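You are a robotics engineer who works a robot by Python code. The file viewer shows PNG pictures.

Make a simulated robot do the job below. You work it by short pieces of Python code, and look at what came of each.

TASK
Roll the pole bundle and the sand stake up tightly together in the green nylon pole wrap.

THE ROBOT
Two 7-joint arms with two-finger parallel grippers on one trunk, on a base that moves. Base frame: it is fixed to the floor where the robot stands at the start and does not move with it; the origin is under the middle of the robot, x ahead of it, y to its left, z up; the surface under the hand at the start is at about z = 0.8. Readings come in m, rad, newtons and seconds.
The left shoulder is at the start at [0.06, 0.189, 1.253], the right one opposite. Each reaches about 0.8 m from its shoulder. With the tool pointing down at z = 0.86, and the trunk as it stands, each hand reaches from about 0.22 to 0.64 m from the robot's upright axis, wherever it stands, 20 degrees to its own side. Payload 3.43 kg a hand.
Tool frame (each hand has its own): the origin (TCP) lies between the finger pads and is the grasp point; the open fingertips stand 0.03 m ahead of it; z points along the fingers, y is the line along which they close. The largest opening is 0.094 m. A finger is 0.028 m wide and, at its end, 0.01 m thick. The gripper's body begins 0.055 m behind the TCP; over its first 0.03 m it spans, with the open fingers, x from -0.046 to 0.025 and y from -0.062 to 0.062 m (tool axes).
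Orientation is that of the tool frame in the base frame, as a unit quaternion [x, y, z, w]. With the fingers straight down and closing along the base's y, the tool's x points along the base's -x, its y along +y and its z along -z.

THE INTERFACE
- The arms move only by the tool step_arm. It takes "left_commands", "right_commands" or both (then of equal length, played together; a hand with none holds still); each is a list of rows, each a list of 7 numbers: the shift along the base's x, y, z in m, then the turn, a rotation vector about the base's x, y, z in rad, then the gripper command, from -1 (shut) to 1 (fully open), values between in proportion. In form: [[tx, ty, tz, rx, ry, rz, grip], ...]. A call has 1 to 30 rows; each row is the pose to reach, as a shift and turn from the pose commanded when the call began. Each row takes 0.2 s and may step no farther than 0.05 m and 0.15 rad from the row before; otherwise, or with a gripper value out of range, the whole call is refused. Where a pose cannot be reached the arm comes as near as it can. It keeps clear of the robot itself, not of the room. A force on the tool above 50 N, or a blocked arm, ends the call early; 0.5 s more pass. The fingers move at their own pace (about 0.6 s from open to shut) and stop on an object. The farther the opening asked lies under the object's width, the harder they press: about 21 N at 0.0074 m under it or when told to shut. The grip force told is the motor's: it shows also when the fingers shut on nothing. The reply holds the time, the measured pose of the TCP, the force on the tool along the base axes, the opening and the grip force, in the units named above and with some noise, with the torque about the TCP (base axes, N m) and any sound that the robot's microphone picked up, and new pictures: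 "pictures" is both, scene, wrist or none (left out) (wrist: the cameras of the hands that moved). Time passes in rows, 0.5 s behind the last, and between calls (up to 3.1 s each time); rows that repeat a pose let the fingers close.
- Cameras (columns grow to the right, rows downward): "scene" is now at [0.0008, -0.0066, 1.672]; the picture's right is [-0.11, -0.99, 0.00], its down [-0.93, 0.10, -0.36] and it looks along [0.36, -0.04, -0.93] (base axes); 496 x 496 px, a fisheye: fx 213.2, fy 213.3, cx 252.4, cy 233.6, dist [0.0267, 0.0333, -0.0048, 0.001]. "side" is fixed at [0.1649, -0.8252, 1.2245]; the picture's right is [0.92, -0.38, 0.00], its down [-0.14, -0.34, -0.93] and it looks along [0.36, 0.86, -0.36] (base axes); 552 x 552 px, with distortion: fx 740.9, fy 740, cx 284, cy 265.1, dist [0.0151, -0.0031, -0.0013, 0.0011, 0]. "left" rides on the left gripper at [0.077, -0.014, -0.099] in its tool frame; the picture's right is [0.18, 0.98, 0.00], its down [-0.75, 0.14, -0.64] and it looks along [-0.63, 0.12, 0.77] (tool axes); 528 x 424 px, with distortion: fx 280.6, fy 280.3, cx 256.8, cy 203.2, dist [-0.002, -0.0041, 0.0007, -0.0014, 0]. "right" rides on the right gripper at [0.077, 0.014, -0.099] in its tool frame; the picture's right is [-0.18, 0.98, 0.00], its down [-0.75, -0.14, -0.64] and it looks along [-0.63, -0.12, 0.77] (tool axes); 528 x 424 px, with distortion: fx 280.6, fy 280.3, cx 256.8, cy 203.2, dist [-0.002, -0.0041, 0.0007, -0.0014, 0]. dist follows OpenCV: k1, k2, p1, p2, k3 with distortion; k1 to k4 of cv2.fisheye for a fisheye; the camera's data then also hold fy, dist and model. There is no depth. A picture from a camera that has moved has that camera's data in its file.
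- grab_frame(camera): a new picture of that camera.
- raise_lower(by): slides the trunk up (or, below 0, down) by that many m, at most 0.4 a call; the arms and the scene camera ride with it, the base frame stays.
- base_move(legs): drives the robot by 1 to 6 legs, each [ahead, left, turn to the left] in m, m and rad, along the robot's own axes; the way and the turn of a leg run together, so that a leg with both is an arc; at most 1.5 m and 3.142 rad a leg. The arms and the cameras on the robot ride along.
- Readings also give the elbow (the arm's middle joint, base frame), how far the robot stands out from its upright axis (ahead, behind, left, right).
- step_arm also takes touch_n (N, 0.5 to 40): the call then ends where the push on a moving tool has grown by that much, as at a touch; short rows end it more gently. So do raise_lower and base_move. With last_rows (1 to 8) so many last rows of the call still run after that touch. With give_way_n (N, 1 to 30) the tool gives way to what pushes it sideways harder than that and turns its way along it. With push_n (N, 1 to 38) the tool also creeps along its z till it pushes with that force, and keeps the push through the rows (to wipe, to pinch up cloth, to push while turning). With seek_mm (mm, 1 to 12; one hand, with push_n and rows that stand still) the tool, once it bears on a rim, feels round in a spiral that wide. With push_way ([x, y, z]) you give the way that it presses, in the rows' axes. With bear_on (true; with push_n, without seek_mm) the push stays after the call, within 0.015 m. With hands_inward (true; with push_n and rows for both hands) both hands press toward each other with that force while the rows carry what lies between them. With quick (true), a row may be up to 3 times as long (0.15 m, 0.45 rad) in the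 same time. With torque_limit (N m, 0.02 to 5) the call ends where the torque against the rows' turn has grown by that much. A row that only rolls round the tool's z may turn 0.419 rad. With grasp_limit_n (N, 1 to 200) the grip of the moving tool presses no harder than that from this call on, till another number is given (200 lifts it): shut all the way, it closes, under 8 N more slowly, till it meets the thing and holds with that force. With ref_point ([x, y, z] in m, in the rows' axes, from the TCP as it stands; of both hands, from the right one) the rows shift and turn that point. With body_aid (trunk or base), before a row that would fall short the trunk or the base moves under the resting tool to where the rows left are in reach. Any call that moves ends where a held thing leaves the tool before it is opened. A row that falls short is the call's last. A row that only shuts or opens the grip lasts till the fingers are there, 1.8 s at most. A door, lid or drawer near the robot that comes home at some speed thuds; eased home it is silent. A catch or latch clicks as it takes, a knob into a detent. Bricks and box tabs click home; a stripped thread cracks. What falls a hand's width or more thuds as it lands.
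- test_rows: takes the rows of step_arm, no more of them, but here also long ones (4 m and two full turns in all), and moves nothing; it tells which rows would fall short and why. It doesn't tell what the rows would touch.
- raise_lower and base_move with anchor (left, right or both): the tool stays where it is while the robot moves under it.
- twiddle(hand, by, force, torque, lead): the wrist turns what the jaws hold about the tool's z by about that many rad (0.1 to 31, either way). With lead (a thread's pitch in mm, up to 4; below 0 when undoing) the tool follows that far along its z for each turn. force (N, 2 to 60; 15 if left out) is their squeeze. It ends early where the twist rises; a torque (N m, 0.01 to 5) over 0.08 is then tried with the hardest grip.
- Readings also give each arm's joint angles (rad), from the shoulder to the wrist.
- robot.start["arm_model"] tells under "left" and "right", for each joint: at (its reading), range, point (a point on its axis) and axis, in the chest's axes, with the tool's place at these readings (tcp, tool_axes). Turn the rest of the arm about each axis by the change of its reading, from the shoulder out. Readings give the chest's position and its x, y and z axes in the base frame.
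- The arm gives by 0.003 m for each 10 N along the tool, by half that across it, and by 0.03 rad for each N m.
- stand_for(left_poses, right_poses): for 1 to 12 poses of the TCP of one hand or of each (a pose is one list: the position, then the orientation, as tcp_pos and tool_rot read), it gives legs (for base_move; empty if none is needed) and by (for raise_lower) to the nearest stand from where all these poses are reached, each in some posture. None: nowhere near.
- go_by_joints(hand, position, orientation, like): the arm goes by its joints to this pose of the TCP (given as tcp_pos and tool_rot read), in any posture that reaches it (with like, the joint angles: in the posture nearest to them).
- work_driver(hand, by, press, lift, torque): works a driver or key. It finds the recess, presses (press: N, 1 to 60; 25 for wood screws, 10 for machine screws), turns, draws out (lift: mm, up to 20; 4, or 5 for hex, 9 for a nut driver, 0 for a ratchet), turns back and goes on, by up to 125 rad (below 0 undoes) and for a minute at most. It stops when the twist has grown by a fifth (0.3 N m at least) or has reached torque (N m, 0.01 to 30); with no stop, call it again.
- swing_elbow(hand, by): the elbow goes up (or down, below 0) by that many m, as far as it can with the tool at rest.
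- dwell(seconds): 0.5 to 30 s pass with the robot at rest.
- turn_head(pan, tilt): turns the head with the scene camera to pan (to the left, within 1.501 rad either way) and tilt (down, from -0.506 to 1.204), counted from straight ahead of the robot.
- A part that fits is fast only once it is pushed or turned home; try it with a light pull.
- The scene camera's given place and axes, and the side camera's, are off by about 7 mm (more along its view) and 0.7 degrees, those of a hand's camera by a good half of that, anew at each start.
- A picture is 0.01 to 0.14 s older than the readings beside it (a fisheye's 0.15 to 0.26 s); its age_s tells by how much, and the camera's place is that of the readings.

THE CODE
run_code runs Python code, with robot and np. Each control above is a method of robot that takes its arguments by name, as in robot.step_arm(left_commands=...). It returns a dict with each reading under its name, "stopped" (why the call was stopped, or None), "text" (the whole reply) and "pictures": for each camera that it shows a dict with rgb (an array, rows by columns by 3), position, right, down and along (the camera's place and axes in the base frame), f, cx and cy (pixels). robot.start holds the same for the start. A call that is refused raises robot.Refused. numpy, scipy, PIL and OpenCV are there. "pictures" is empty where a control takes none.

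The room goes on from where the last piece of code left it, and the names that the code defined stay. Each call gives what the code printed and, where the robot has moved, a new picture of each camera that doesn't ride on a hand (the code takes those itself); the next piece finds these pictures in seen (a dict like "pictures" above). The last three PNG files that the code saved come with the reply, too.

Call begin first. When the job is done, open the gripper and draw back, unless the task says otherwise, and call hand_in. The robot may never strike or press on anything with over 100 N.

Request:
begin()

```text
The code runs in /workdir/runs/start0.
time: 0.0
left_tcp_pos: [0.4239, 0.1494, 1.0665]
left_tool_rot: [0.0, 1.0, 0.0, -0.001]
left_ft_force: [-0.7, 0.0, 0.0]
left_wrist_torque: [0.0, 0.0, -0.01]
left_opening: 0.0943
left_finger_force: 0.0
left_joint angles: [-0.108, 0.414, 0.349, 1.852, 0.0, 0.527, 0.108]
left_elbow: [0.2545, 0.169, 1.4857]
right_tcp_pos: [0.3203, -0.1426, 1.0329]
right_tool_rot: [-0.001, 1.0, 0.0, -0.001]
right_ft_force: [-0.4, -0.7, -0.3]
right_wrist_torque: [0.0, 0.01, -0.03]
right_opening: 0.0938
right_finger_force: 0.1
right_joint angles: [-0.176, 0.091, 0.764, 2.018, 0.0, 0.269, 0.176]
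right_elbow: [0.2133, -0.1615, 1.4875]
trunk travel left (down, up): [-0.825, 0.165]
robot x, y, heading: [0.0002, -0.001, 0.002]
stands out: [0.47, 0.23, 0.261, 0.265]
chest position: [0.0013, -0.0004, 1.2529]
chest axes: [[1.0, 0.0, -0.0014], [0.0, 1.0, 0.0], [0.0014, 0.0, 1.0]]
head pan, tilt: [-0.113, 1.201]
at 0 s; pictures: scene, side
```

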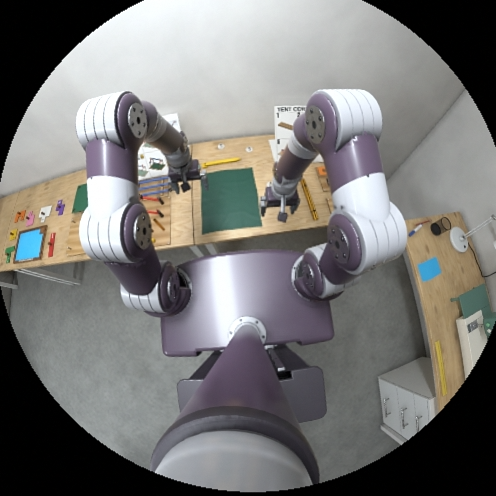

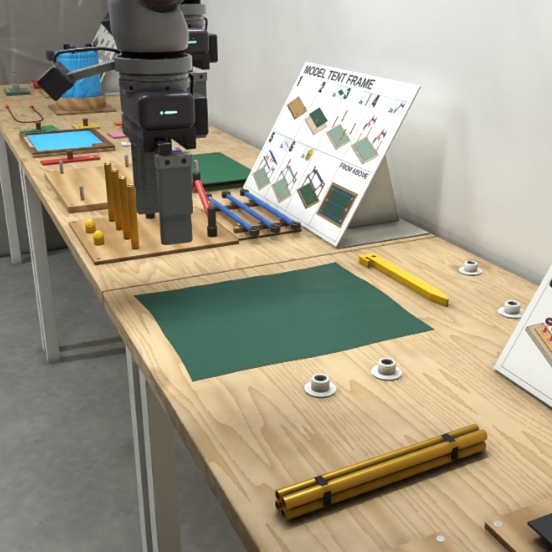

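```python
from PIL import Image
import cv2, json
print(robot.start.keys())
for k,v in robot.start.items():
    if k not in('pictures','text'): print(k,v)
P={}
for c in ['scene','side','left','right']:
    r=robot.grab_frame(camera=c)
    p=r['pictures'][c]; P[c]=p
    print(c,{k:v for k,v in p.items() if k!='rgb'})
def save(p,name,crop=None,s=2):
    im=Image.fromarray(p['rgb'] if isinstance(p,dict) else p)
    if crop: im=im.crop(crop)
    im=im.resize((int(im.width*s),int(im.height*s)),Image.LANCZOS); im.save(name)
save(P['scene'],'a.png',(150,90,370,270),5)
save(P['left'],'b.png'); save(P['right'],'c.png')
```

```text
dict_keys(['stopped', 'text', 'time', 'left_tcp_pos', 'left_tool_rot', 'left_ft_force', 'left_wrist_torque', 'left_opening', 'left_finger_force', 'left_joint angles', 'left_elbow', 'right_tcp_pos', 'right_tool_rot', 'right_ft_force', 'right_wrist_torque', 'right_opening', 'right_finger_force', 'right_joint angles', 'right_elbow', 'trunk travel left (down, up)', 'robot x, y, heading', 'stands out', 'chest position', 'chest axes', 'head pan, tilt', 'pictures', 'arm_model'])
stopped None
time 0.0
left_tcp_pos [0.4239, 0.1494, 1.0665]
left_tool_rot [0.0, 1.0, 0.0, -0.001]
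left_ft_force [-0.7, 0.0, 0.0]
left_wrist_torque [0.0, 0.0, -0.01]
left_opening 0.0943
left_finger_force 0.0
left_joint angles [-0.108, 0.414, 0.349, 1.852, 0.0, 0.527, 0.108]
left_elbow [0.2545, 0.169, 1.4857]
right_tcp_pos [0.3203, -0.1426, 1.0329]
right_tool_rot [-0.001, 1.0, 0.0, -0.001]
right_ft_force [-0.4, -0.7, -0.3]
right_wrist_torque [0.0, 0.01, -0.03]
right_opening 0.0938
right_finger_force 0.1
right_joint angles [-0.176, 0.091, 0.764, 2.018, 0.0, 0.269, 0.176]
right_elbow [0.2133, -0.1615, 1.4875]
trunk travel left (down, up) [-0.825, 0.165]
robot x, y, heading [0.0002, -0.001, 0.002]
stands out [0.47, 0.23, 0.261, 0.265]
chest position [0.0013, -0.0004, 1.2529]
chest axes [[1.0, 0.0, -0.0014], [0.0, 1.0, 0.0], [0.0014, 0.0, 1.0]]
head pan, tilt [-0.113, 1.201]
arm_model {'left': {'at': [-0.10873, 0.41399, 0.34889, 1.8511, -0.00017, 0.52726, 0.10873], 'range': [[-2.25147, 2.25147], [-0.31416, 2.70526], [-0.45379, 1.65806], [0.03491, 2.56563], [-2.86234, 2.86234], [-2.00713, 0.95993], [-3.00197, 3.00197]], 'point': [[0.0584, 0.1888, -0.0995], [0.0583, 0.1888, 0.0005], [0.1216, 0.1819, 0.1459], [0.2554, 0.1673, 0.2369], [0.3286, 0.1593, 0.1797], [0.4209, 0.1493, 0.0209], [0.421, 0.1493, -0.0491]], 'axis': [[-0.0014, 0.0, 1.0], [0.1084, 0.9941, 0.0002], [0.1084, 0.9941, 0.0002], [0.1084, 0.9941, 0.0002], [-0.5017, 0.0546, 0.8633], [0.1086, 0.9941, 0.0002], [-0.0017, -0.0001, 1.0]], 'slides': [False, False, False, False, False, False, False], 'tcp': [0.4212, 0.1493, -0.1841], 'tool_axes': [[-1.0, 0.0, -0.0017], [0.0, 1.0, 0.0001], [0.0017, 0.0001, -1.0]]}, 'right': {'at': [-0.17575, 0.09058, 0.76411, 2.0183, -0.00052, 0.26826, 0.1761], 'range': [[-2.25147, 2.25147], [-0.31416, 2.70526], [-0.45379, 1.65806], [0.03491, 2.56563], [-2.86234, 2.86234], [-2.00713, 0.95993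], [-3.00197, 3.00197]], 'point': [[0.0584, -0.1888, -0.0995], [0.0583, -0.1888, 0.0005], [0.0722, -0.1863, 0.1586], [0.2124, -0.1614, 0.2369], [0.2681, -0.1516, 0.1627], [0.3164, -0.143, -0.0146], [0.3165, -0.143, -0.0846]], 'axis': [[0.0014, 0.0, -1.0], [-0.1748, 0.9846, -0.0002], [-0.1748, 0.9846, -0.0002], [-0.1748, 0.9846, -0.0002], [0.2627, 0.0464, -0.9638], [-0.1753, 0.9845, -0.0003], [0.0018, 0.0, -1.0]], 'slides': [False, False, False, False, False, False, False], 'tcp': [0.3168, -0.143, -0.2196], 'tool_axes': [[-1.0, -0.0001, -0.0018], [-0.0001, 1.0, 0.0], [0.0018, 0.0, -1.0]]}}
scene {'position': array([ 8.000e-04, -6.600e-03,  1.672e+00]), 'right': array([-1.124e-01, -9.937e-01,  2.000e-04]), 'down': array([-0.9266,  0.1048, -0.3611]), 'along': array([ 0.3588, -0.0408, -0.9325]), 'f': 213.2, 'cx': 252.4, 'cy': 233.6, 'fy': 213.3, 'dist': array([ 0.0267,  0.0333, -0.0048,  0.001 ]), 'model': 'fisheye', 'age_s': 0.238}
side {'position': array([ 0.1649, -0.8252,  1.2245]), 'right': array([ 0.9239, -0.3827,  0.    ]), 'down': array([-0.1393, -0.3364, -0.9314]), 'along': array([ 0.3564,  0.8605, -0.3641]), 'f': 740.9, 'cx': 284.0, 'cy': 265.1, 'fy': 740.0, 'dist': array([ 0.0151, -0.0031, -0.0013,  0.0011,  0.    ]), 'model': 'radial', 'age_s': 0.074}
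left {'position': array([0.3452, 0.1345, 1.1664]), 'right': array([-1.819e-01,  9.833e-01,  6.000e-04]), 'down': array([0.7552, 0.1392, 0.6406]), 'along': array([ 0.6298,  0.117 , -0.7679]), 'f': 280.6, 'cx': 256.8, 'cy': 203.2, 'fy': 280.3, 'dist': array([-0.002 , -0.0041,  0.0007, -0.0014,  0.    ]), 'model': 'radial', 'age_s': 0.023}
right {'position': array([ 0.2434, -0.1291,  1.1311]), 'right': array([ 1.855e-01,  9.826e-01, -2.000e-04]), 'down': array([ 0.7544, -0.1422,  0.6408]), 'along': array([ 0.6296, -0.119 , -0.7677]), 'f': 280.6, 'cx': 256.8, 'cy': 203.2, 'fy': 280.3, 'dist': array([-0.002 , -0.0041,  0.0007, -0.0014,  0.    ]), 'model': 'radial', 'age_s': 0.04}
at 0 s; pictures: a.png, b.png, c.png
```

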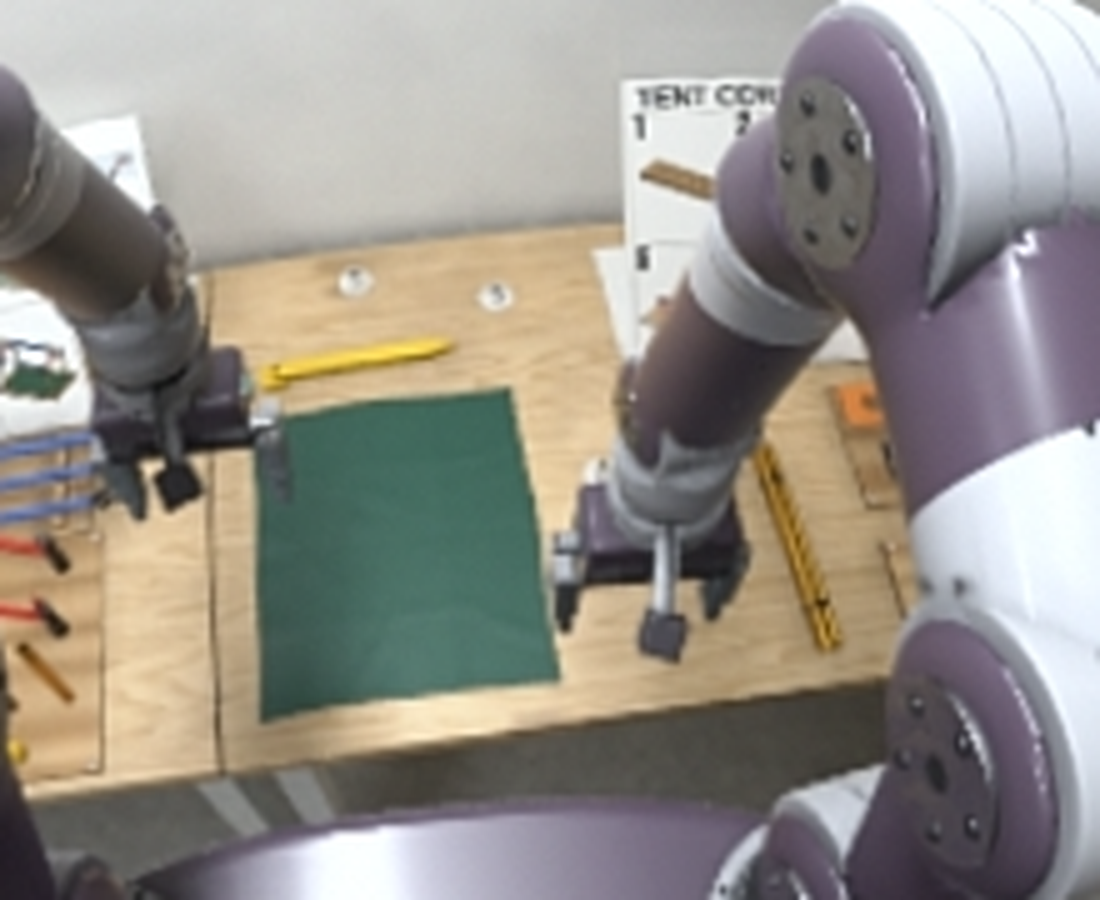

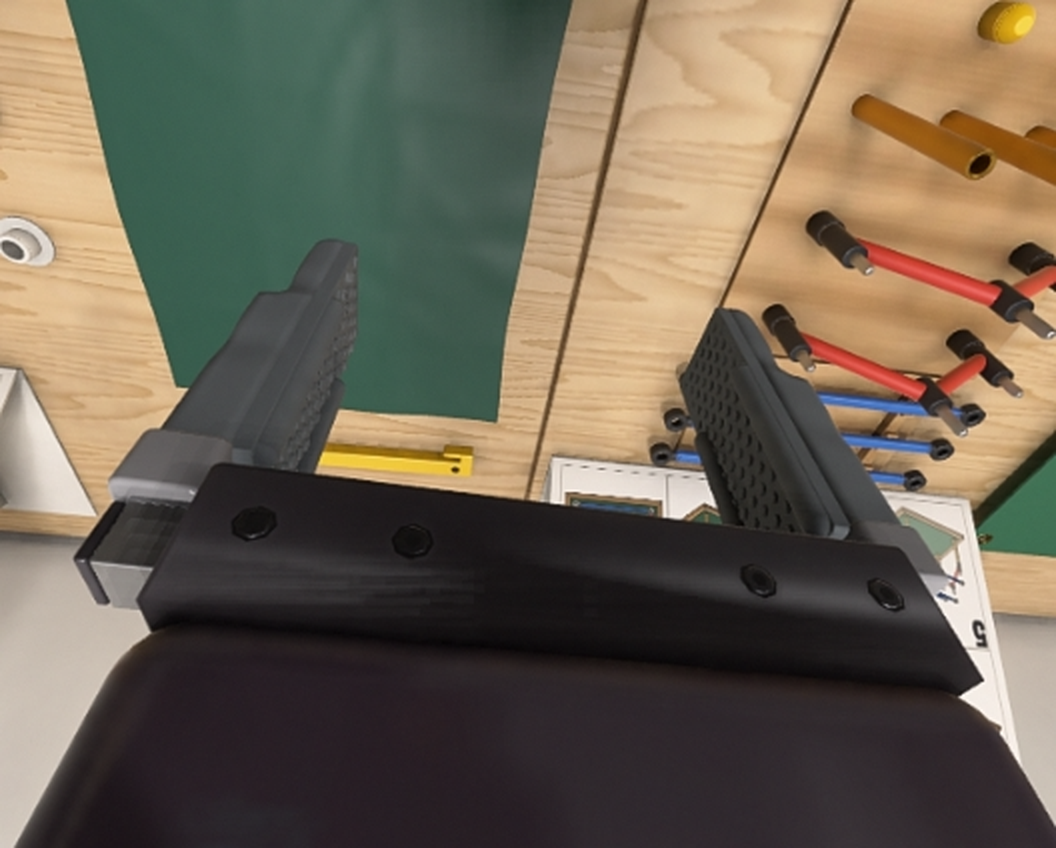

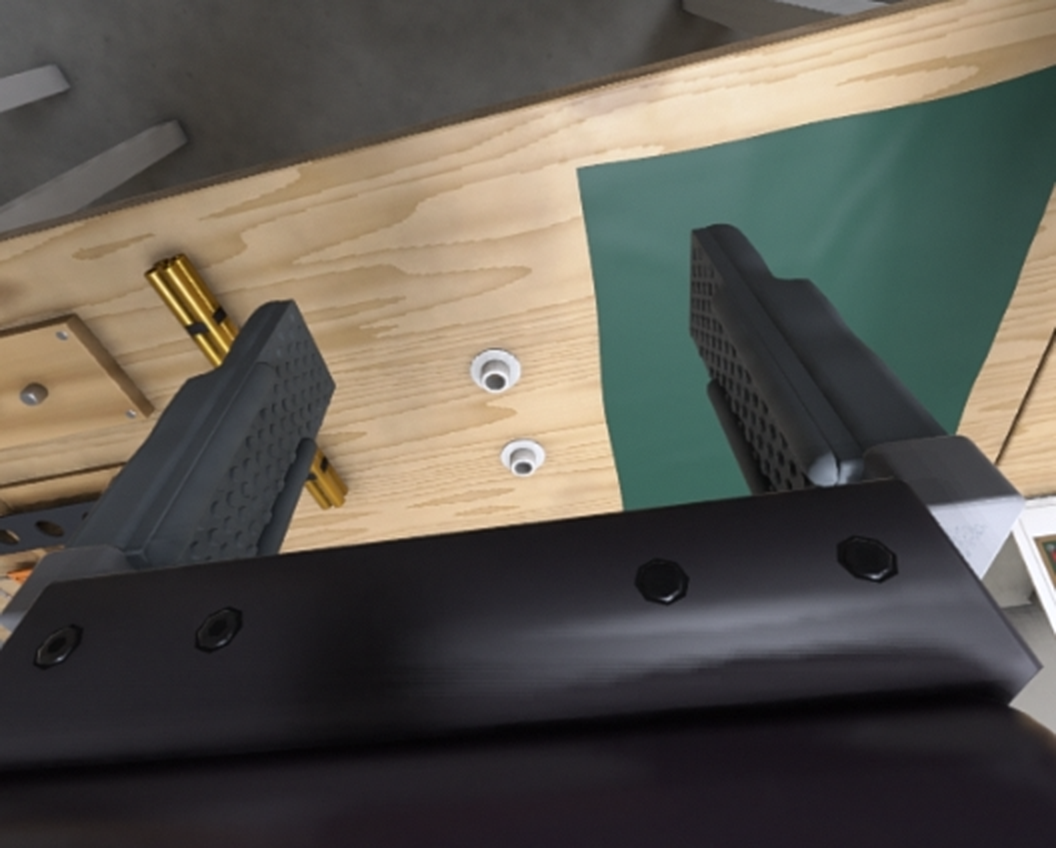

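```python
from scipy.spatial.transform import Rotation as Rot
def Kmat(p): return np.array([[p['f'],0,p['cx']],[0,p.get('fy',p['f']),p['cy']],[0,0,1.]])
def ray(p,u,v):
    pt=np.array([[[u,v]]],float)
    d=np.array(p.get('dist',np.zeros(5)),float)
    if p.get('model')=='fisheye': x,y=cv2.fisheye.undistortPoints(pt,Kmat(p),d)[0,0]
    else: x,y=cv2.undistortPoints(pt,Kmat(p),d)[0,0]
    r=np.array(p['right'])*x+np.array(p['down'])*y+np.array(p['along'])
    return r/np.linalg.norm(r)
def onz(p,u,v,z=0.8):
    r=ray(p,u,v); o=np.array(p['position']); return o+r*(z-o[2])/r[2]
def proj(p,X):
    X=np.atleast_2d(np.array(X,float))-np.array(p['position'])
    C=np.stack([X@np.array(p['right']),X@np.array(p['down']),X@np.array(p['along'])],1)
    d=np.array(p.get('dist',np.zeros(5)),float)
    if p.get('model')=='fisheye': uv,_=cv2.fisheye.projectPoints(C[None],np.zeros(3),np.zeros(3),Kmat(p),d)
    else: uv,_=cv2.projectPoints(C,np.zeros(3),np.zeros(3),Kmat(p),d)
    return uv.reshape(-1,2)
def tri(obs):
    A=np.zeros((3,3));b=np.zeros(3)
    for p,u,v in obs:
        r=ray(p,u,v);M=np.eye(3)-np.outer(r,r);A+=M;b+=M@np.array(p['position'])
    return np.linalg.solve(A,b)
def ortho(p,name=None,xr=(0.2,0.75),yr=(-0.45,0.25),z=0.8,res=0.0007,grid=0.05):
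    xs=np.arange(xr[1],xr[0],-res); ys=np.arange(yr[1],yr[0],-res)
    XX,YY=np.meshgrid(xs,ys,indexing='ij')
    Xw=np.stack([XX.ravel(),YY.ravel(),np.full(XX.size,z)],1)
    uv=proj(p,Xw)
    bad=((Xw-np.array(p['position']))@np.array(p['along']))<0.01
    uv[bad]=-10
    uv=uv.reshape(len(xs),len(ys),2).astype(np.float32)
    im=cv2.remap(np.ascontiguousarray(p['rgb']),uv[...,0],uv[...,1],cv2.INTER_CUBIC)
    if grid:
        ov=im.copy()
        for x in np.arange(np.ceil(xr[0]/grid)*grid,xr[1],grid):
            r=int(round((xr[1]-x)/res)); cv2.line(ov,(0,r),(im.shape[1],r),(255,255,255),1); cv2.putText(im,'%.2f'%x,(2,r-2),0,0.45,(255,0,255),1);cv2.putText(ov,'%.2f'%x,(2,r-2),0,0.45,(255,0,255),1)
        for y in np.arange(np.ceil(yr[0]/grid)*grid,yr[1],grid):
            c=int(round((yr[1]-y)/res)); cv2.line(ov,(c,0),(c,im.shape[0]),(255,255,255),1); cv2.putText(im,'%.2f'%y,(c+2,12),0,0.45,(255,0,255),1);cv2.putText(ov,'%.2f'%y,(c+2,12),0,0.45,(255,0,255),1)
        im=cv2.addWeighted(im,0.65,ov,0.35,0)
    if name: Image.fromarray(im).save(name)
    return im
np.set_printoptions(precision=4,suppress=True)
ortho(P['side'],'a.png'); ortho(P['scene'],'b.png'); save(P['side'],'c.png',(120,230,552,552),3)
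print(tri([(P['side'],193,380),(P['right'],289.5,84)]))
print(tri([(P['side'],433,329),(P['left'],88,193)]))
print(tri([(P['side'],336,263),(P['left'],248.5,211)]))
```

```text
[ 0.3491 -0.1111  0.7996]
[ 0.6806 -0.0914  0.7925]
[0.6738 0.1807 0.7894]
at 0 s; pictures: a.png, b.png, c.png
```

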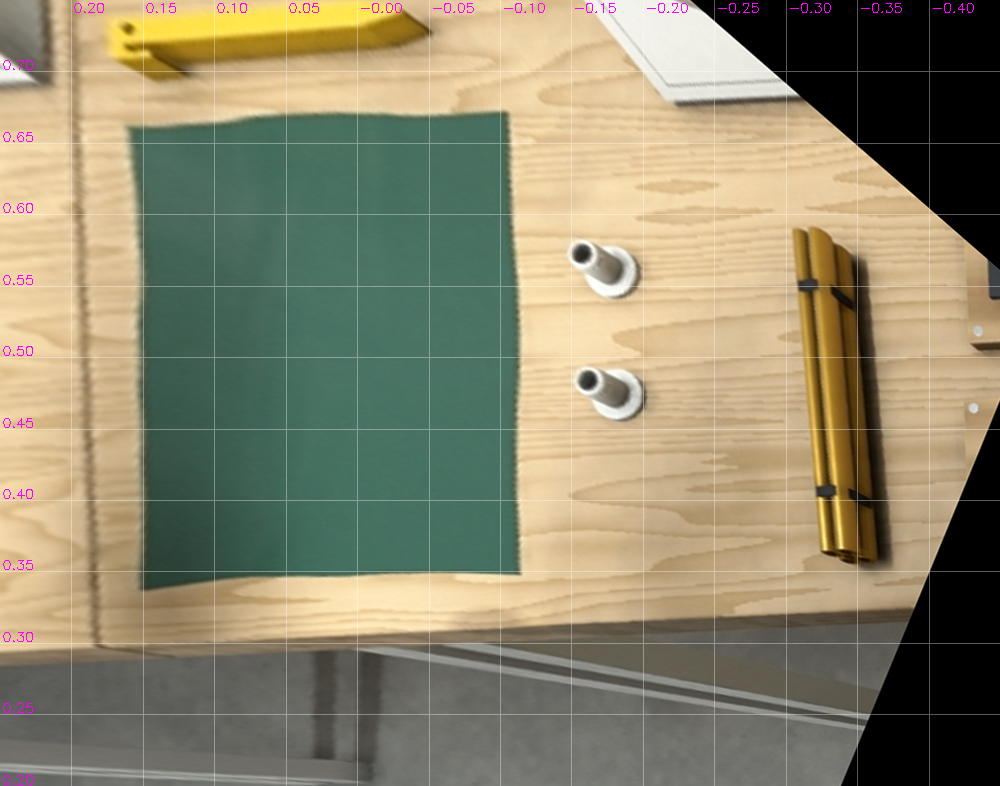

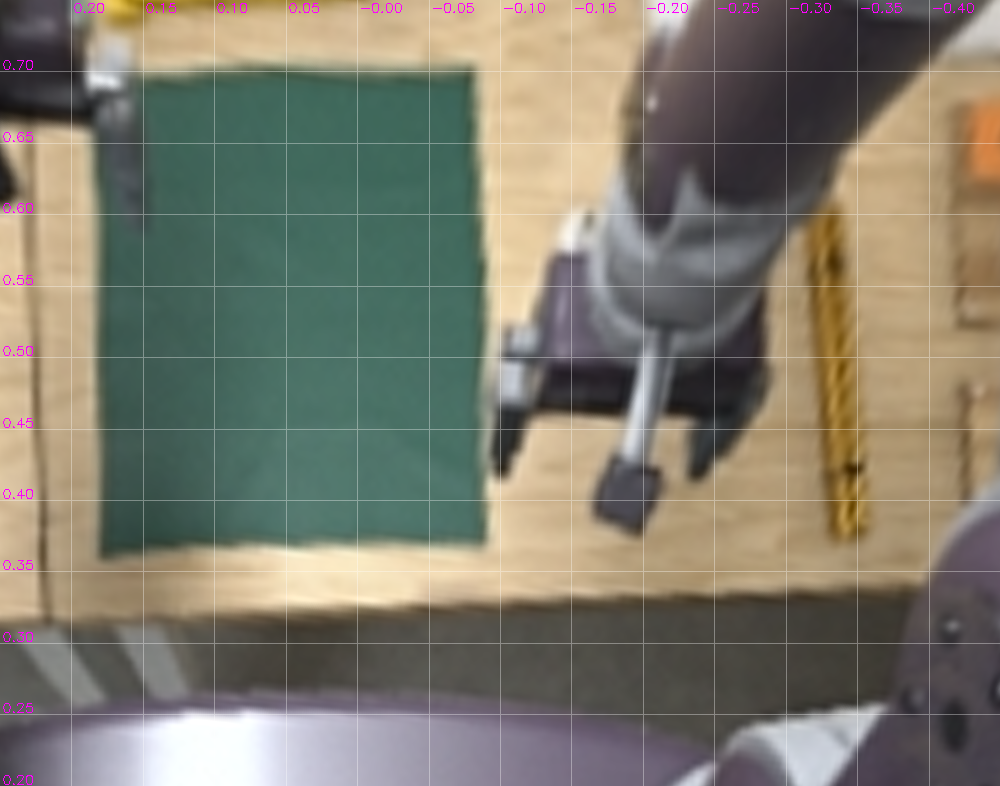

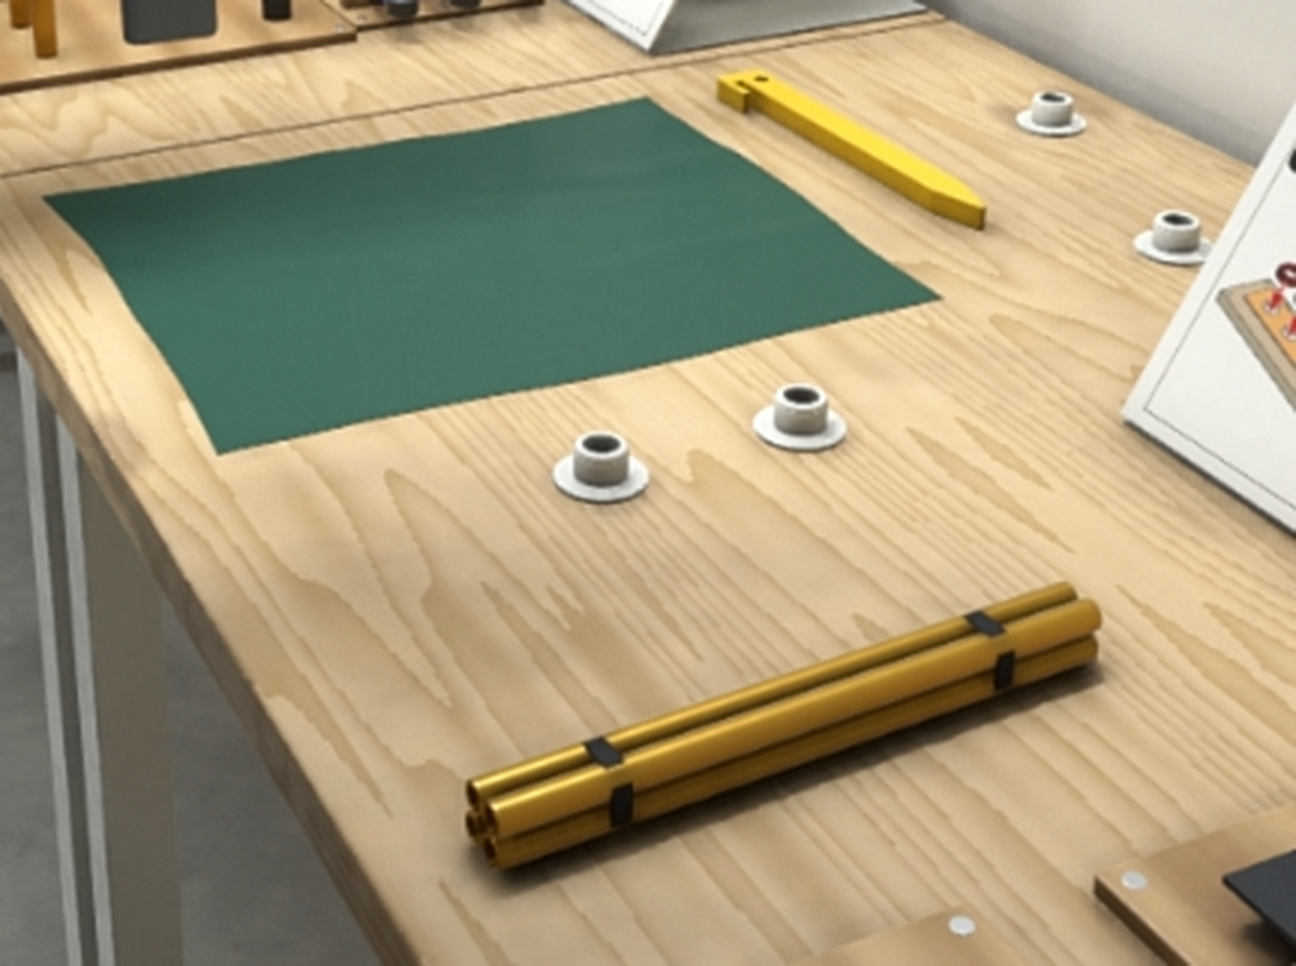

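```python
import time,datetime
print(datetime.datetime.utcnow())
def Rtool(yaw=0,tilt=0):
    # yaw about base z from the start orientation, then tilt about base y (+ = fingers point back at robot)
    return Rot.from_rotvec([0,np.radians(tilt),0])*Rot.from_rotvec([0,0,np.radians(yaw)])*Rot.from_quat([0,1,0,0])
def pose(p,R): return list(map(float,p))+list(map(float,R.as_quat()))
for x in (0.42,0.5,0.6,0.68):
  for tilt in (-65,-30,0,30,55):
    r=robot.stand_for(left_poses=[pose([x,0.10,0.84],Rtool(-90,tilt))],right_poses=[pose([x,-0.04,0.84],Rtool(90,tilt))])
    print(x,tilt,r['text'][:200].replace('\n',' | '))
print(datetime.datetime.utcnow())
```

```text
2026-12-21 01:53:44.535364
0.42 -65 legs: [] | by: 0.0
0.42 -30 legs: [] | by: 0.0
0.42 0 legs: [] | by: 0.0
0.42 30 legs: [[0.075, 0.0, 0.0]] | by: 0.0
0.42 55 legs: [[0.225, -0.15, 0.0]] | by: -0.1
0.5 -65 legs: [] | by: 0.0
0.5 -30 legs: [] | by: 0.0
0.5 0 legs: [] | by: -0.1
0.5 30 legs: [[0.3, -0.15, 0.0]] | by: 0.0
0.5 55 legs: [[0.3, -0.15, 0.0]] | by: -0.1
0.6 -65 legs: [] | by: -0.1
0.6 -30 legs: [[0.075, 0.0, 0.0]] | by: 0.0
0.6 0 legs: [[0.075, 0.0, 0.0]] | by: -0.2
0.6 30 legs: [[0.375, -0.15, 0.0]] | by: 0.0
0.6 55 legs: [[0.375, -0.15, 0.0]] | by: 0.0
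0.68 -65 legs: [] | by: -0.2
0.68 -30 legs: [[0.075, 0.0, 0.0]] | by: -0.2
0.68 0 legs: [[0.375, -0.15, 0.0]] | by: 0.0
0.68 30 legs: None | by: None
0.68 55 legs: None | by: None
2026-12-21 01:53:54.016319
at 0 s; pictures: scene, side
```

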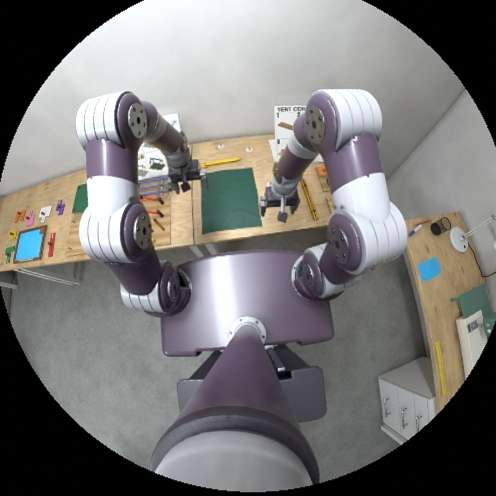

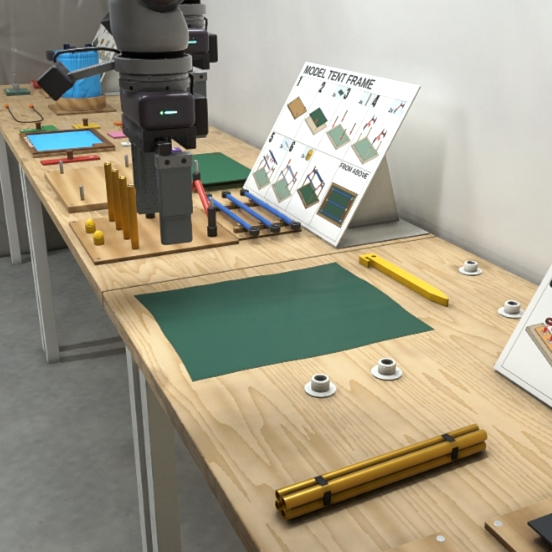

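```python
from scipy.optimize import least_squares
AM=robot.start['arm_model']
def fk(h,q,chest=np.array([0.0013,-0.0004,1.2529]),pts=False):
    m=AM[h]; R=np.eye(3); t=np.zeros(3); J=[]
    for i in range(7):
        a=np.array(m['axis'][i]);a=a/np.linalg.norm(a); p=np.array(m['point'][i])
        J.append(R@p+t+chest)
        Ri=Rot.from_rotvec(a*(q[i]-m['at'][i])).as_matrix()
        t=t+R@(p-Ri@p); R=R@Ri
    pos=R@np.array(m['tcp'])+t+chest; Rt=R@np.array(m['tool_axes']).T
    return (pos,Rt,J) if pts else (pos,Rt)
def ik(h,p,R,q0,chest=np.array([0.0013,-0.0004,1.2529])):
    rg=np.array(AM[h]['range']); Rm=R.as_matrix()
    def f(q):
        a,b=fk(h,q,chest)
        return np.r_[(a-p)*5,Rot.from_matrix(b@Rm.T).as_rotvec(),0.002*(q-q0)]
    s=least_squares(f,np.clip(q0,rg[:,0]+.031,rg[:,1]-.031),bounds=(rg[:,0]+.03,rg[:,1]-.03),max_nfev=40)
    return s.x,np.linalg.norm(s.fun[:6])
t0=time.time()
for dz in (0,-0.1,-0.2):
  for x in (0.36,0.42,0.5,0.58,0.66):
    out=[]
    for sg in(-1,1):
        q=np.array(AM['left']['at']); q[6]+=-1.5; last=None
        for tilt in range(0,91,10):
            q,e=ik('left',np.array([x,0.10,0.84]),Rtool(-90,sg*tilt),q,np.array([0,0,1.2529+dz]))
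            if e>0.01: break
            last=sg*tilt
        out.append(last)
    print(dz,x,out)
print(time.time()-t0)
```

```text
0 0.36 [-90, 30]
0 0.42 [-90, 20]
0 0.5 [-60, 10]
0 0.58 [-70, 0]
0 0.66 [None, None]
-0.1 0.36 [-90, 30]
-0.1 0.42 [-50, 20]
-0.1 0.5 [-60, 10]
-0.1 0.58 [-70, 0]
-0.1 0.66 [None, None]
-0.2 0.36 [-50, 20]
-0.2 0.42 [-60, 20]
-0.2 0.5 [-60, 10]
-0.2 0.58 [-70, 0]
-0.2 0.66 [None, None]
9.299790143966675
at 0 s; pictures: none, as the robot has not moved
```

```python
from scipy.spatial.transform import Slerp
S={'r':robot.start}
G={'left':1.0,'right':1.0}
CMD={}
def meas(h,r=None):
    r=r or S['r']; return np.array(r[h+'_tcp_pos'],float),Rot.from_quat(r[h+'_tool_rot'])
def sync(h=None):
    for k in ([h] if h else ['left','right']): CMD[k]=meas(k)
sync()
def gval(w): return float(np.clip(2*w/0.094-1,-1,1))
def rep(r=None,hs=('left','right')):
    r=r or S['r']
    for h in hs:
        p,R=meas(h,r)
        print(h[0],'p',p,'z',R.apply([0,0,1]).round(2),'y',R.apply([0,1,0]).round(2),'F',r[h+'_ft_force'],'T',r[h+'_wrist_torque'],'open',r[h+'_opening'],'gf',r[h+'_finger_force'])
    ex=[l for l in r['text'].split('\n') if not any(l.startswith(k) for k in('left_','right_','time','trunk tr','robot x','stands','chest','head'))]
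    if r.get('stopped') or ex: print('  t',r['time'],'stopped:',r.get('stopped'),ex)
def play(paths,pictures='none',verbose=True,**kw):
    # paths: {hand:[(pos,R,grip),...]} absolute
    n=len(next(iter(paths.values()))); i=0
    while i<n:
        a={}
        for h,L in paths.items():
            p0,R0=CMD[h]
            a[h+'_commands']=[[*map(float,np.array(p)-p0),*map(float,(R*R0.inv()).as_rotvec()),float(g)] for p,R,g in L[i:i+30]]
        r=robot.step_arm(**a,pictures=pictures if i+30>=n else 'none',**kw); S['r']=r
        for h,L in paths.items():
            p,R,g=L[min(i+30,n)-1]; CMD[h]=(np.array(p,float),R); G[h]=g
        if r.get('stopped') or 'push_n' in kw:
            for h in paths: sync(h)
            if r.get('stopped'): break
        i+=30
    for c,p in r['pictures'].items(): P[c]=p
    if verbose: rep(r,paths.keys())
    return r
def line(a,b,n):
    sl=Slerp([0,1],Rot.concatenate([a[1],b[1]]))
    return [(a[0]+(np.array(b[0])-a[0])*k/n,sl(k/n),a[2]+(b[2]-a[2])*k/n) for k in range(1,n+1)]
def mv(left=None,right=None,step=0.03,ang=0.11,hold=0,nmin=1,fresh=False,**kw):
    T={h:t for h,t in(('left',left),('right',right)) if t is not None}; A={};B={};n=nmin
    for h,t in T.items():
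        if fresh: sync(h)
        t=list(t)+[None]*(3-len(t))
        A[h]=(CMD[h][0],CMD[h][1],G[h])
        B[h]=(np.array(t[0],float) if t[0] is not None else A[h][0], t[1] if t[1] is not None else A[h][1], t[2] if t[2] is not None else G[h])
        n=max(n,int(np.ceil(np.linalg.norm(B[h][0]-A[h][0])/step)),int(np.ceil((B[h][1]*A[h][1].inv()).magnitude()/ang)))
    return play({h:line(A[h],B[h],n)+[B[h]]*hold for h in T},**kw)
def grab(*cs):
    for c in cs: P[c]=robot.grab_frame(camera=c)['pictures'][c]
r=mv(right=([0.44,-0.33,0.93],Rtool(0,0),1),left=([0.30,0.12,1.05],Rtool(0,25),1))
grab('left','right'); save(P['right'],'a.png'); save(P['left'],'b.png')
print(r['text'])
```

```text
l p [0.2999 0.1192 1.0518] z [-0.42  0.   -0.91] y [ 0.  1. -0.] F [-0.4, -0.1, 0.3] T [0.03, 0.01, -0.03] open 0.0943 gf 0.1
r p [ 0.4381 -0.3291  0.9286] z [-0. -0. -1.] y [-0.  1.  0.] F [-0.6, 0.7, -0.5] T [0.01, 0.01, -0.02] open 0.0938 gf 0.2
  t 3.0 stopped: None ["left joints allow a turn about the tool's z of: [2.967, -2.793]", "right joints allow a turn about the tool's z of: [3.316, -2.618]"]
time: 3.0
left_tcp_pos: [0.2999, 0.1192, 1.0518]
left_tool_rot: [0.001, 0.976, 0.0, -0.216]
left_ft_force: [-0.4, -0.1, 0.3]
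left_wrist_torque: [0.03, 0.01, -0.03]
left_opening: 0.0943
left_finger_force: 0.1
left_joint angles: [-0.209, 0.426, 0.4, 1.965, 0.122, 0.78, 0.103]
left_elbow: [0.2607, 0.1471, 1.479]
right_tcp_pos: [0.4381, -0.3291, 0.9286]
right_tool_rot: [-0.001, 1.0, 0.0, -0.001]
right_ft_force: [-0.6, 0.7, -0.5]
right_wrist_torque: [0.01, 0.01, -0.02]
right_opening: 0.0938
right_finger_force: 0.2
right_joint angles: [0.358, 0.716, 0.648, 1.384, 0.0, 0.394, -0.358]
right_elbow: [0.3104, -0.2829, 1.3702]
left joints allow a turn about the tool's z of: [2.967, -2.793]
right joints allow a turn about the tool's z of: [3.316, -2.618]
trunk travel left (down, up): [-0.825, 0.165]
robot x, y, heading: [0.0002, -0.001, 0.002]
stands out: [0.49, 0.23, 0.266, 0.393]
chest position: [0.0024, 0.0, 1.2521]
chest axes: [[1.0, 0.0, -0.0017], [0.0, 1.0, 0.0006], [0.0017, -0.0006, 1.0]]
head pan, tilt: [-0.113, 1.201]
at 3 s; pictures: scene, side, a.png, b.png
```

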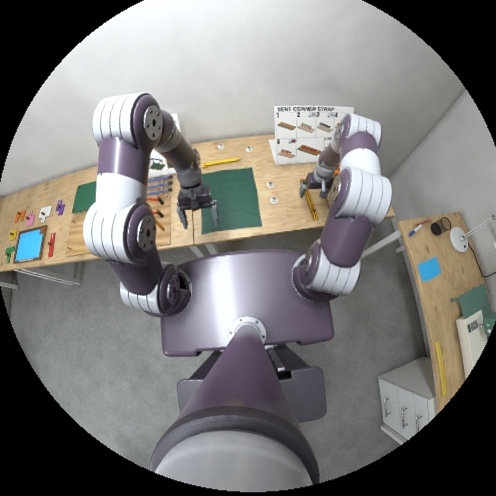

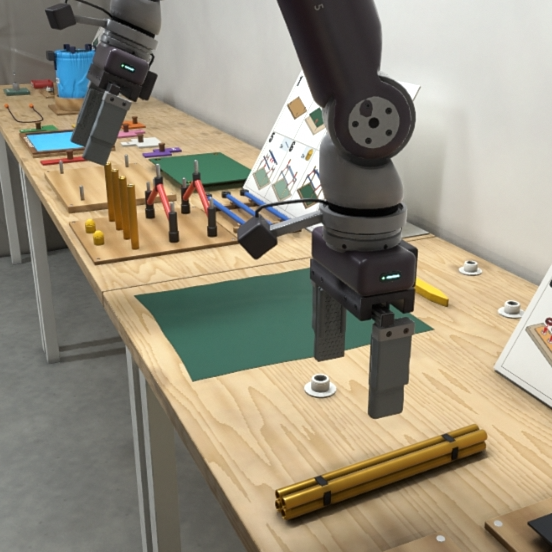

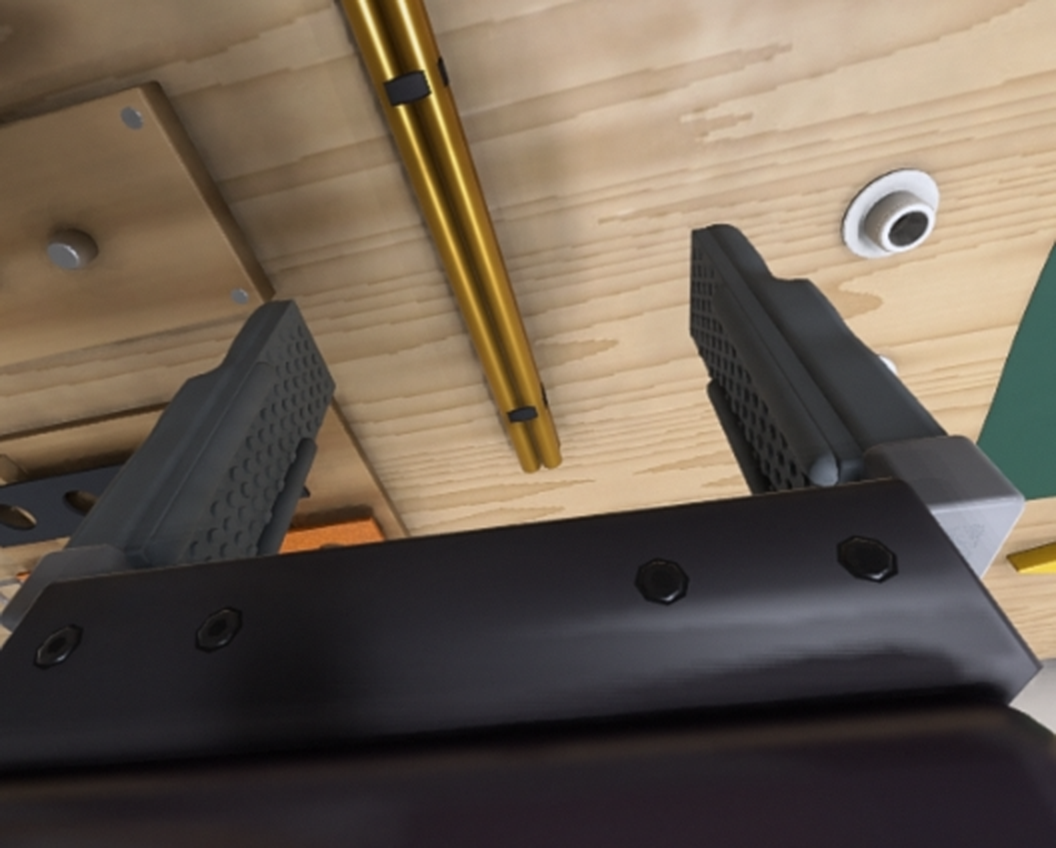

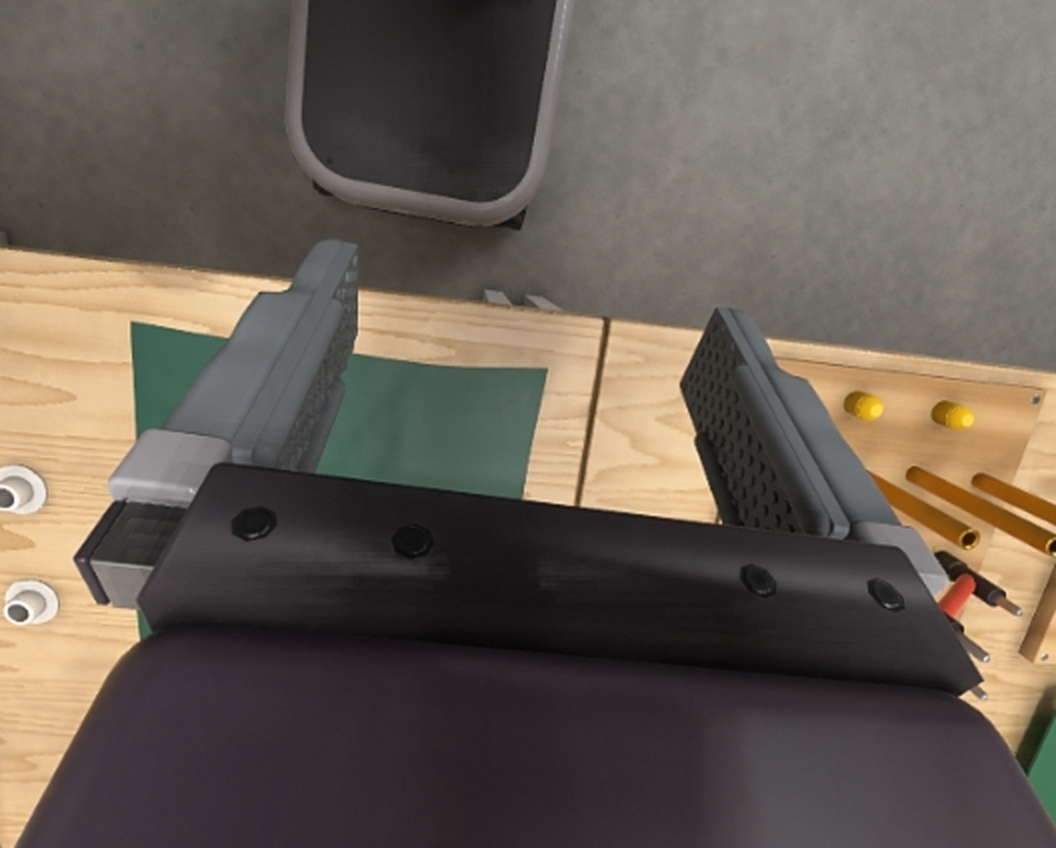

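```python
for z in (0,0.15,0.3): print(z,onz(P['left'],250,112,z),onz(P['left'],175,100,z))
print('leg',onz(P['left'],247,146,0),onz(P['left'],268,148,0))
print('edge',onz(P['left'],50,128,0.8),onz(P['left'],303,158,0.8))
PR1=P['right']; PL1=P['left']
r=mv(right=([0.40,-0.25,0.855],Rtool(0,0),-1),hold=2)
r=mv(right=([0.40,-0.25,0.81],None,-1),step=0.003,touch_n=3)
r=robot.dwell(seconds=0.5);S['r']=r;rep(r,['right'])
grab('right','side'); save(P['right'],'a.png');save(P['side'],'b.png',(200,250,500,550),3)
```

```text
0 [0.2058 0.1589 0.    ] [ 0.212  -0.1343  0.    ]
0.15 [0.2141 0.1518 0.15  ] [ 0.2195 -0.1038  0.15  ]
0.3 [0.2224 0.1448 0.3   ] [ 0.227  -0.0734  0.3   ]
leg [0.3395 0.1682 0.    ] [0.3333 0.2553 0.    ]
edge [ 0.3102 -0.1166  0.8   ] [0.2959 0.201  0.8   ]
r p [ 0.3978 -0.2501  0.8539] z [ 0. -0. -1.] y [ 0.  1. -0.] F [0.0, 1.2, 0.2] T [0.0, -0.02, 0.0] open 0.0001 gf 14.2
  t 4.4 stopped: None ["right joints allow a turn about the tool's z of: [3.142, -2.793]"]
r p [ 0.3995 -0.2505  0.8303] z [ 0. -0. -1.] y [ 0.  1. -0.] F [0.1, -0.3, 1.3] T [0.01, 0.0, 0.0] open 0.0001 gf 14.6
  t 7.0 stopped: stopped in row 10 (right hand): the force on the tool changed by as much as was asked; the commanded pose now lies on the row's line, as far along as the tool got ["right joints allow a turn about the tool's z of: [5.934, -2.793]", "stopped in row 10 (right hand): the force on the tool changed by as much as was asked; the commanded pose now lies on the row's line, as far along as the tool got"]
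r p [ 0.3994 -0.2505  0.8303] z [ 0. -0. -1.] y [ 0.  1. -0.] F [0.5, -0.4, -0.9] T [-0.01, -0.02, 0.01] open 0.0001 gf 14.1
at 7 s; pictures: scene, side, a.png, b.png
```

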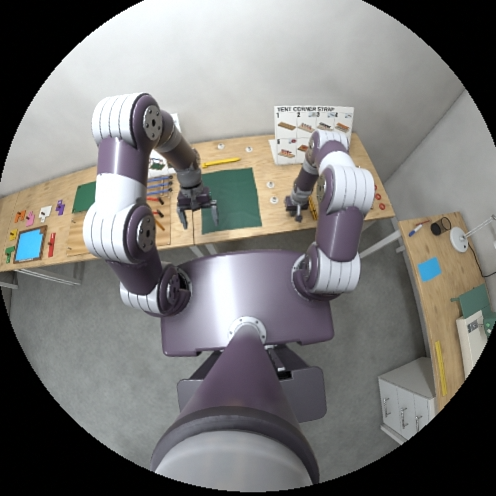

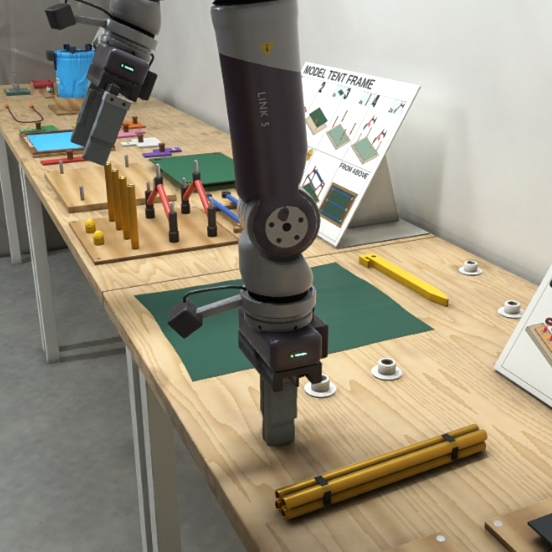

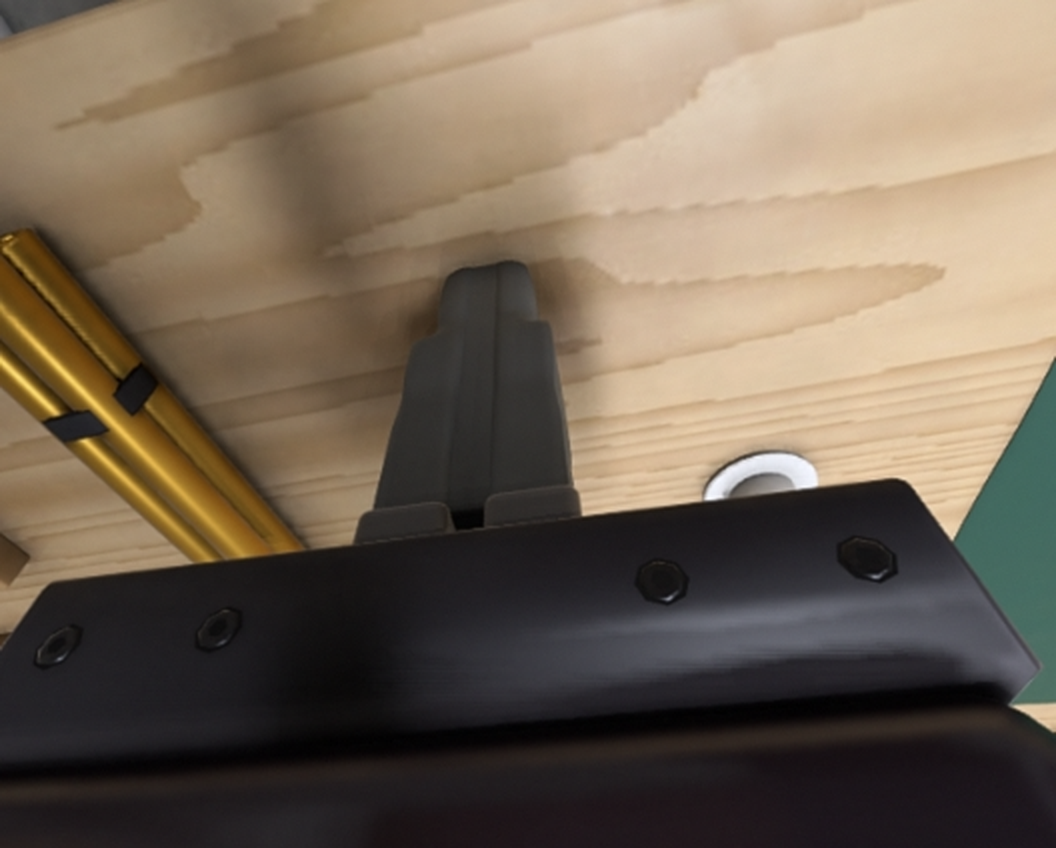

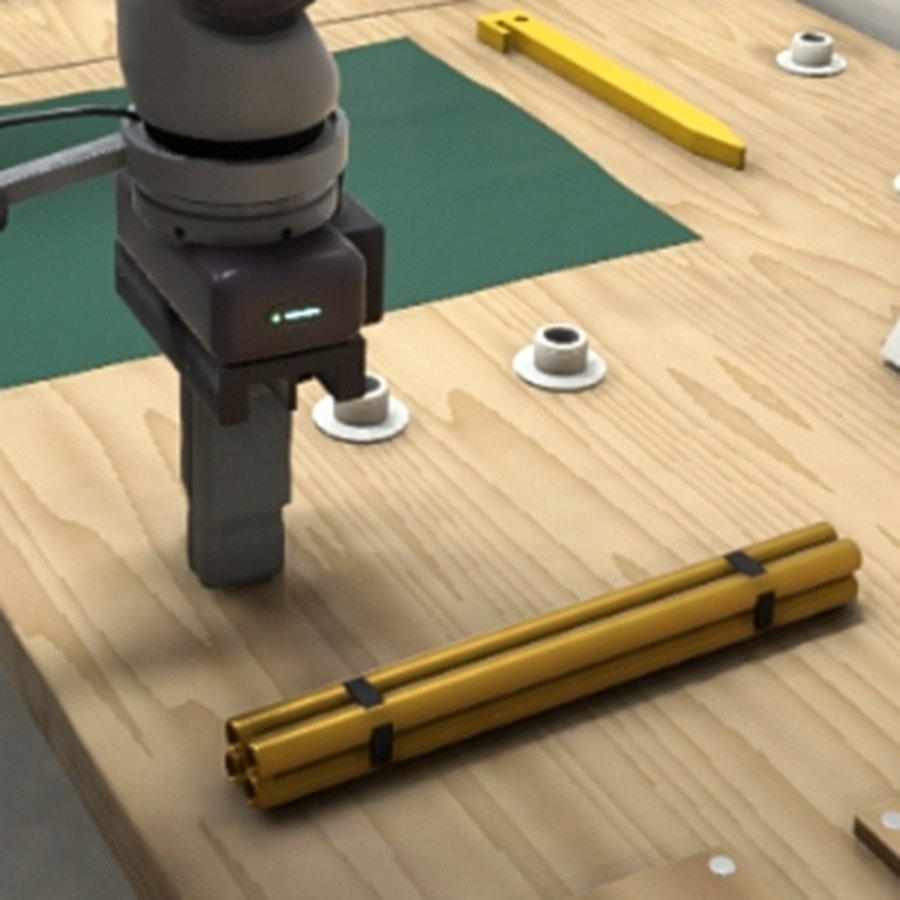

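```python
r=mv(right=([0.36,-0.30,1.05],Rtool(0,0),1),left=([0.40,0.12,1.10],Rtool(0,0),1))
r=robot.base_move(legs=[[0.065,0.015,0]]);S['r']=r;sync();print(r['text'])
r=robot.raise_lower(by=-0.10);S['r']=r;sync();rep()
r=mv(right=([0.46,-0.33,0.97],Rtool(0,0),1),left=([0.64,0.06,0.93],Rtool(0,-15),1),hold=1)
grab('left','right'); save(P['right'],'a.png'); save(P['left'],'b.png')
print(r['text'])
```

```text
l p [0.398  0.1189 1.1021] z [-0. -0. -1.] y [-0.  1.  0.] F [1.8, 0.4, -0.1] T [-0.03, -0.02, 0.0] open 0.0943 gf 0.1
r p [ 0.3567 -0.3     1.0502] z [-0.  0. -1.] y [0. 1. 0.] F [0.0, -0.2, -0.3] T [-0.03, 0.01, -0.03] open 0.0943 gf 0.0
  t 10.2 stopped: None ["left joints allow a turn about the tool's z of: [3.142, -2.793]", "right joints allow a turn about the tool's z of: [3.316, -2.618]"]
time: 11.8
left_tcp_pos: [0.4638, 0.1361, 1.1017]
left_tool_rot: [0.0, 1.0, 0.001, 0.0]
left_ft_force: [-0.3, -0.1, 0.1]
left_wrist_torque: [-0.03, 0.05, -0.01]
left_opening: 0.0943
left_finger_force: 0.0
left_joint angles: [-0.201, 0.276, 0.342, 1.939, -0.005, 0.581, 0.206]
left_elbow: [0.2875, 0.1717, 1.5146]
right_tcp_pos: [0.424, -0.2856, 1.0504]
right_tool_rot: [0.001, 1.0, 0.002, -0.002]
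right_ft_force: [-0.4, 0.5, 0.7]
right_wrist_torque: [0.03, 0.0, 0.03]
right_opening: 0.0943
right_finger_force: 0.1
right_joint angles: [0.36, 0.183, 0.667, 1.861, 0.005, 0.435, -0.363]
right_elbow: [0.2845, -0.2328, 1.4878]
trunk travel left (down, up): [-0.825, 0.165]
robot x, y, heading: [0.0651, 0.0153, -0.003]
stands out: [0.445, 0.25, 0.266, 0.362]
chest position: [0.0673, 0.015, 1.2517]
chest axes: [[1.0, 0.0, -0.0014], [0.0, 1.0, 0.0005], [0.0014, -0.0005, 1.0]]
head pan, tilt: [-0.113, 1.201]
l p [0.4627 0.1354 1.003 ] z [ 0.  0. -1.] y [0. 1. 0.] F [-0.3, 0.0, 0.0] T [0.01, 0.01, 0.0] open 0.0943 gf 0.1
r p [ 0.4227 -0.2841  0.9495] z [-0.  0. -1.] y [0. 1. 0.] F [0.3, 0.3, -0.3] T [0.03, -0.01, -0.01] open 0.0943 gf 0.0
l p [0.6417 0.0595 0.9279] z [ 0.26 -0.   -0.97] y [-0.  1. -0.] F [0.4, -0.8, 0.7] T [0.04, -0.01, -0.01] open 0.0943 gf 0.1
r p [ 0.4625 -0.3306  0.9707] z [-0.  0. -1.] y [0. 1. 0.] F [-0.2, -0.1, 0.4] T [-0.05, 0.0, 0.0] open 0.0943 gf 0.1
  t 16.4 stopped: None ["left joints allow a turn about the tool's z of: [3.316, -2.443]", "right joints allow a turn about the tool's z of: [3.316, -2.443]"]
time: 16.4
left_tcp_pos: [0.6417, 0.0595, 0.9279]
left_tool_rot: [-0.002, 0.992, -0.001, 0.129]
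left_ft_force: [0.4, -0.8, 0.7]
left_wrist_torque: [0.04, -0.01, -0.01]
left_opening: 0.0943
left_finger_force: 0.1
left_joint angles: [-0.3, 0.827, 0.262, 1.307, -0.157, 0.499, 0.433]
left_elbow: [0.385, 0.1235, 1.3037]
right_tcp_pos: [0.4625, -0.3306, 0.9707]
right_tool_rot: [0.001, 1.0, 0.002, -0.002]
right_ft_force: [-0.2, -0.1, 0.4]
right_wrist_torque: [-0.05, 0.0, 0.0]
right_opening: 0.0943
right_finger_force: 0.1
right_joint angles: [0.438, 0.297, 0.565, 1.684, 0.003, 0.597, -0.438]
right_elbow: [0.2966, -0.2566, 1.383]
left joints allow a turn about the tool's z of: [3.316, -2.443]
right joints allow a turn about the tool's z of: [3.316, -2.443]
trunk travel left (down, up): [-0.725, 0.265]
robot x, y, heading: [0.0649, 0.0153, -0.003]
stands out: [0.605, 0.25, 0.27, 0.408]
chest position: [0.0677, 0.013, 1.153]
chest axes: [[1.0, 0.0, -0.002], [0.0, 1.0, 0.0009], [0.002, -0.0009, 1.0]]
head pan, tilt: [-0.113, 1.201]
at 16 s; pictures: scene, side, a.png, b.png
```

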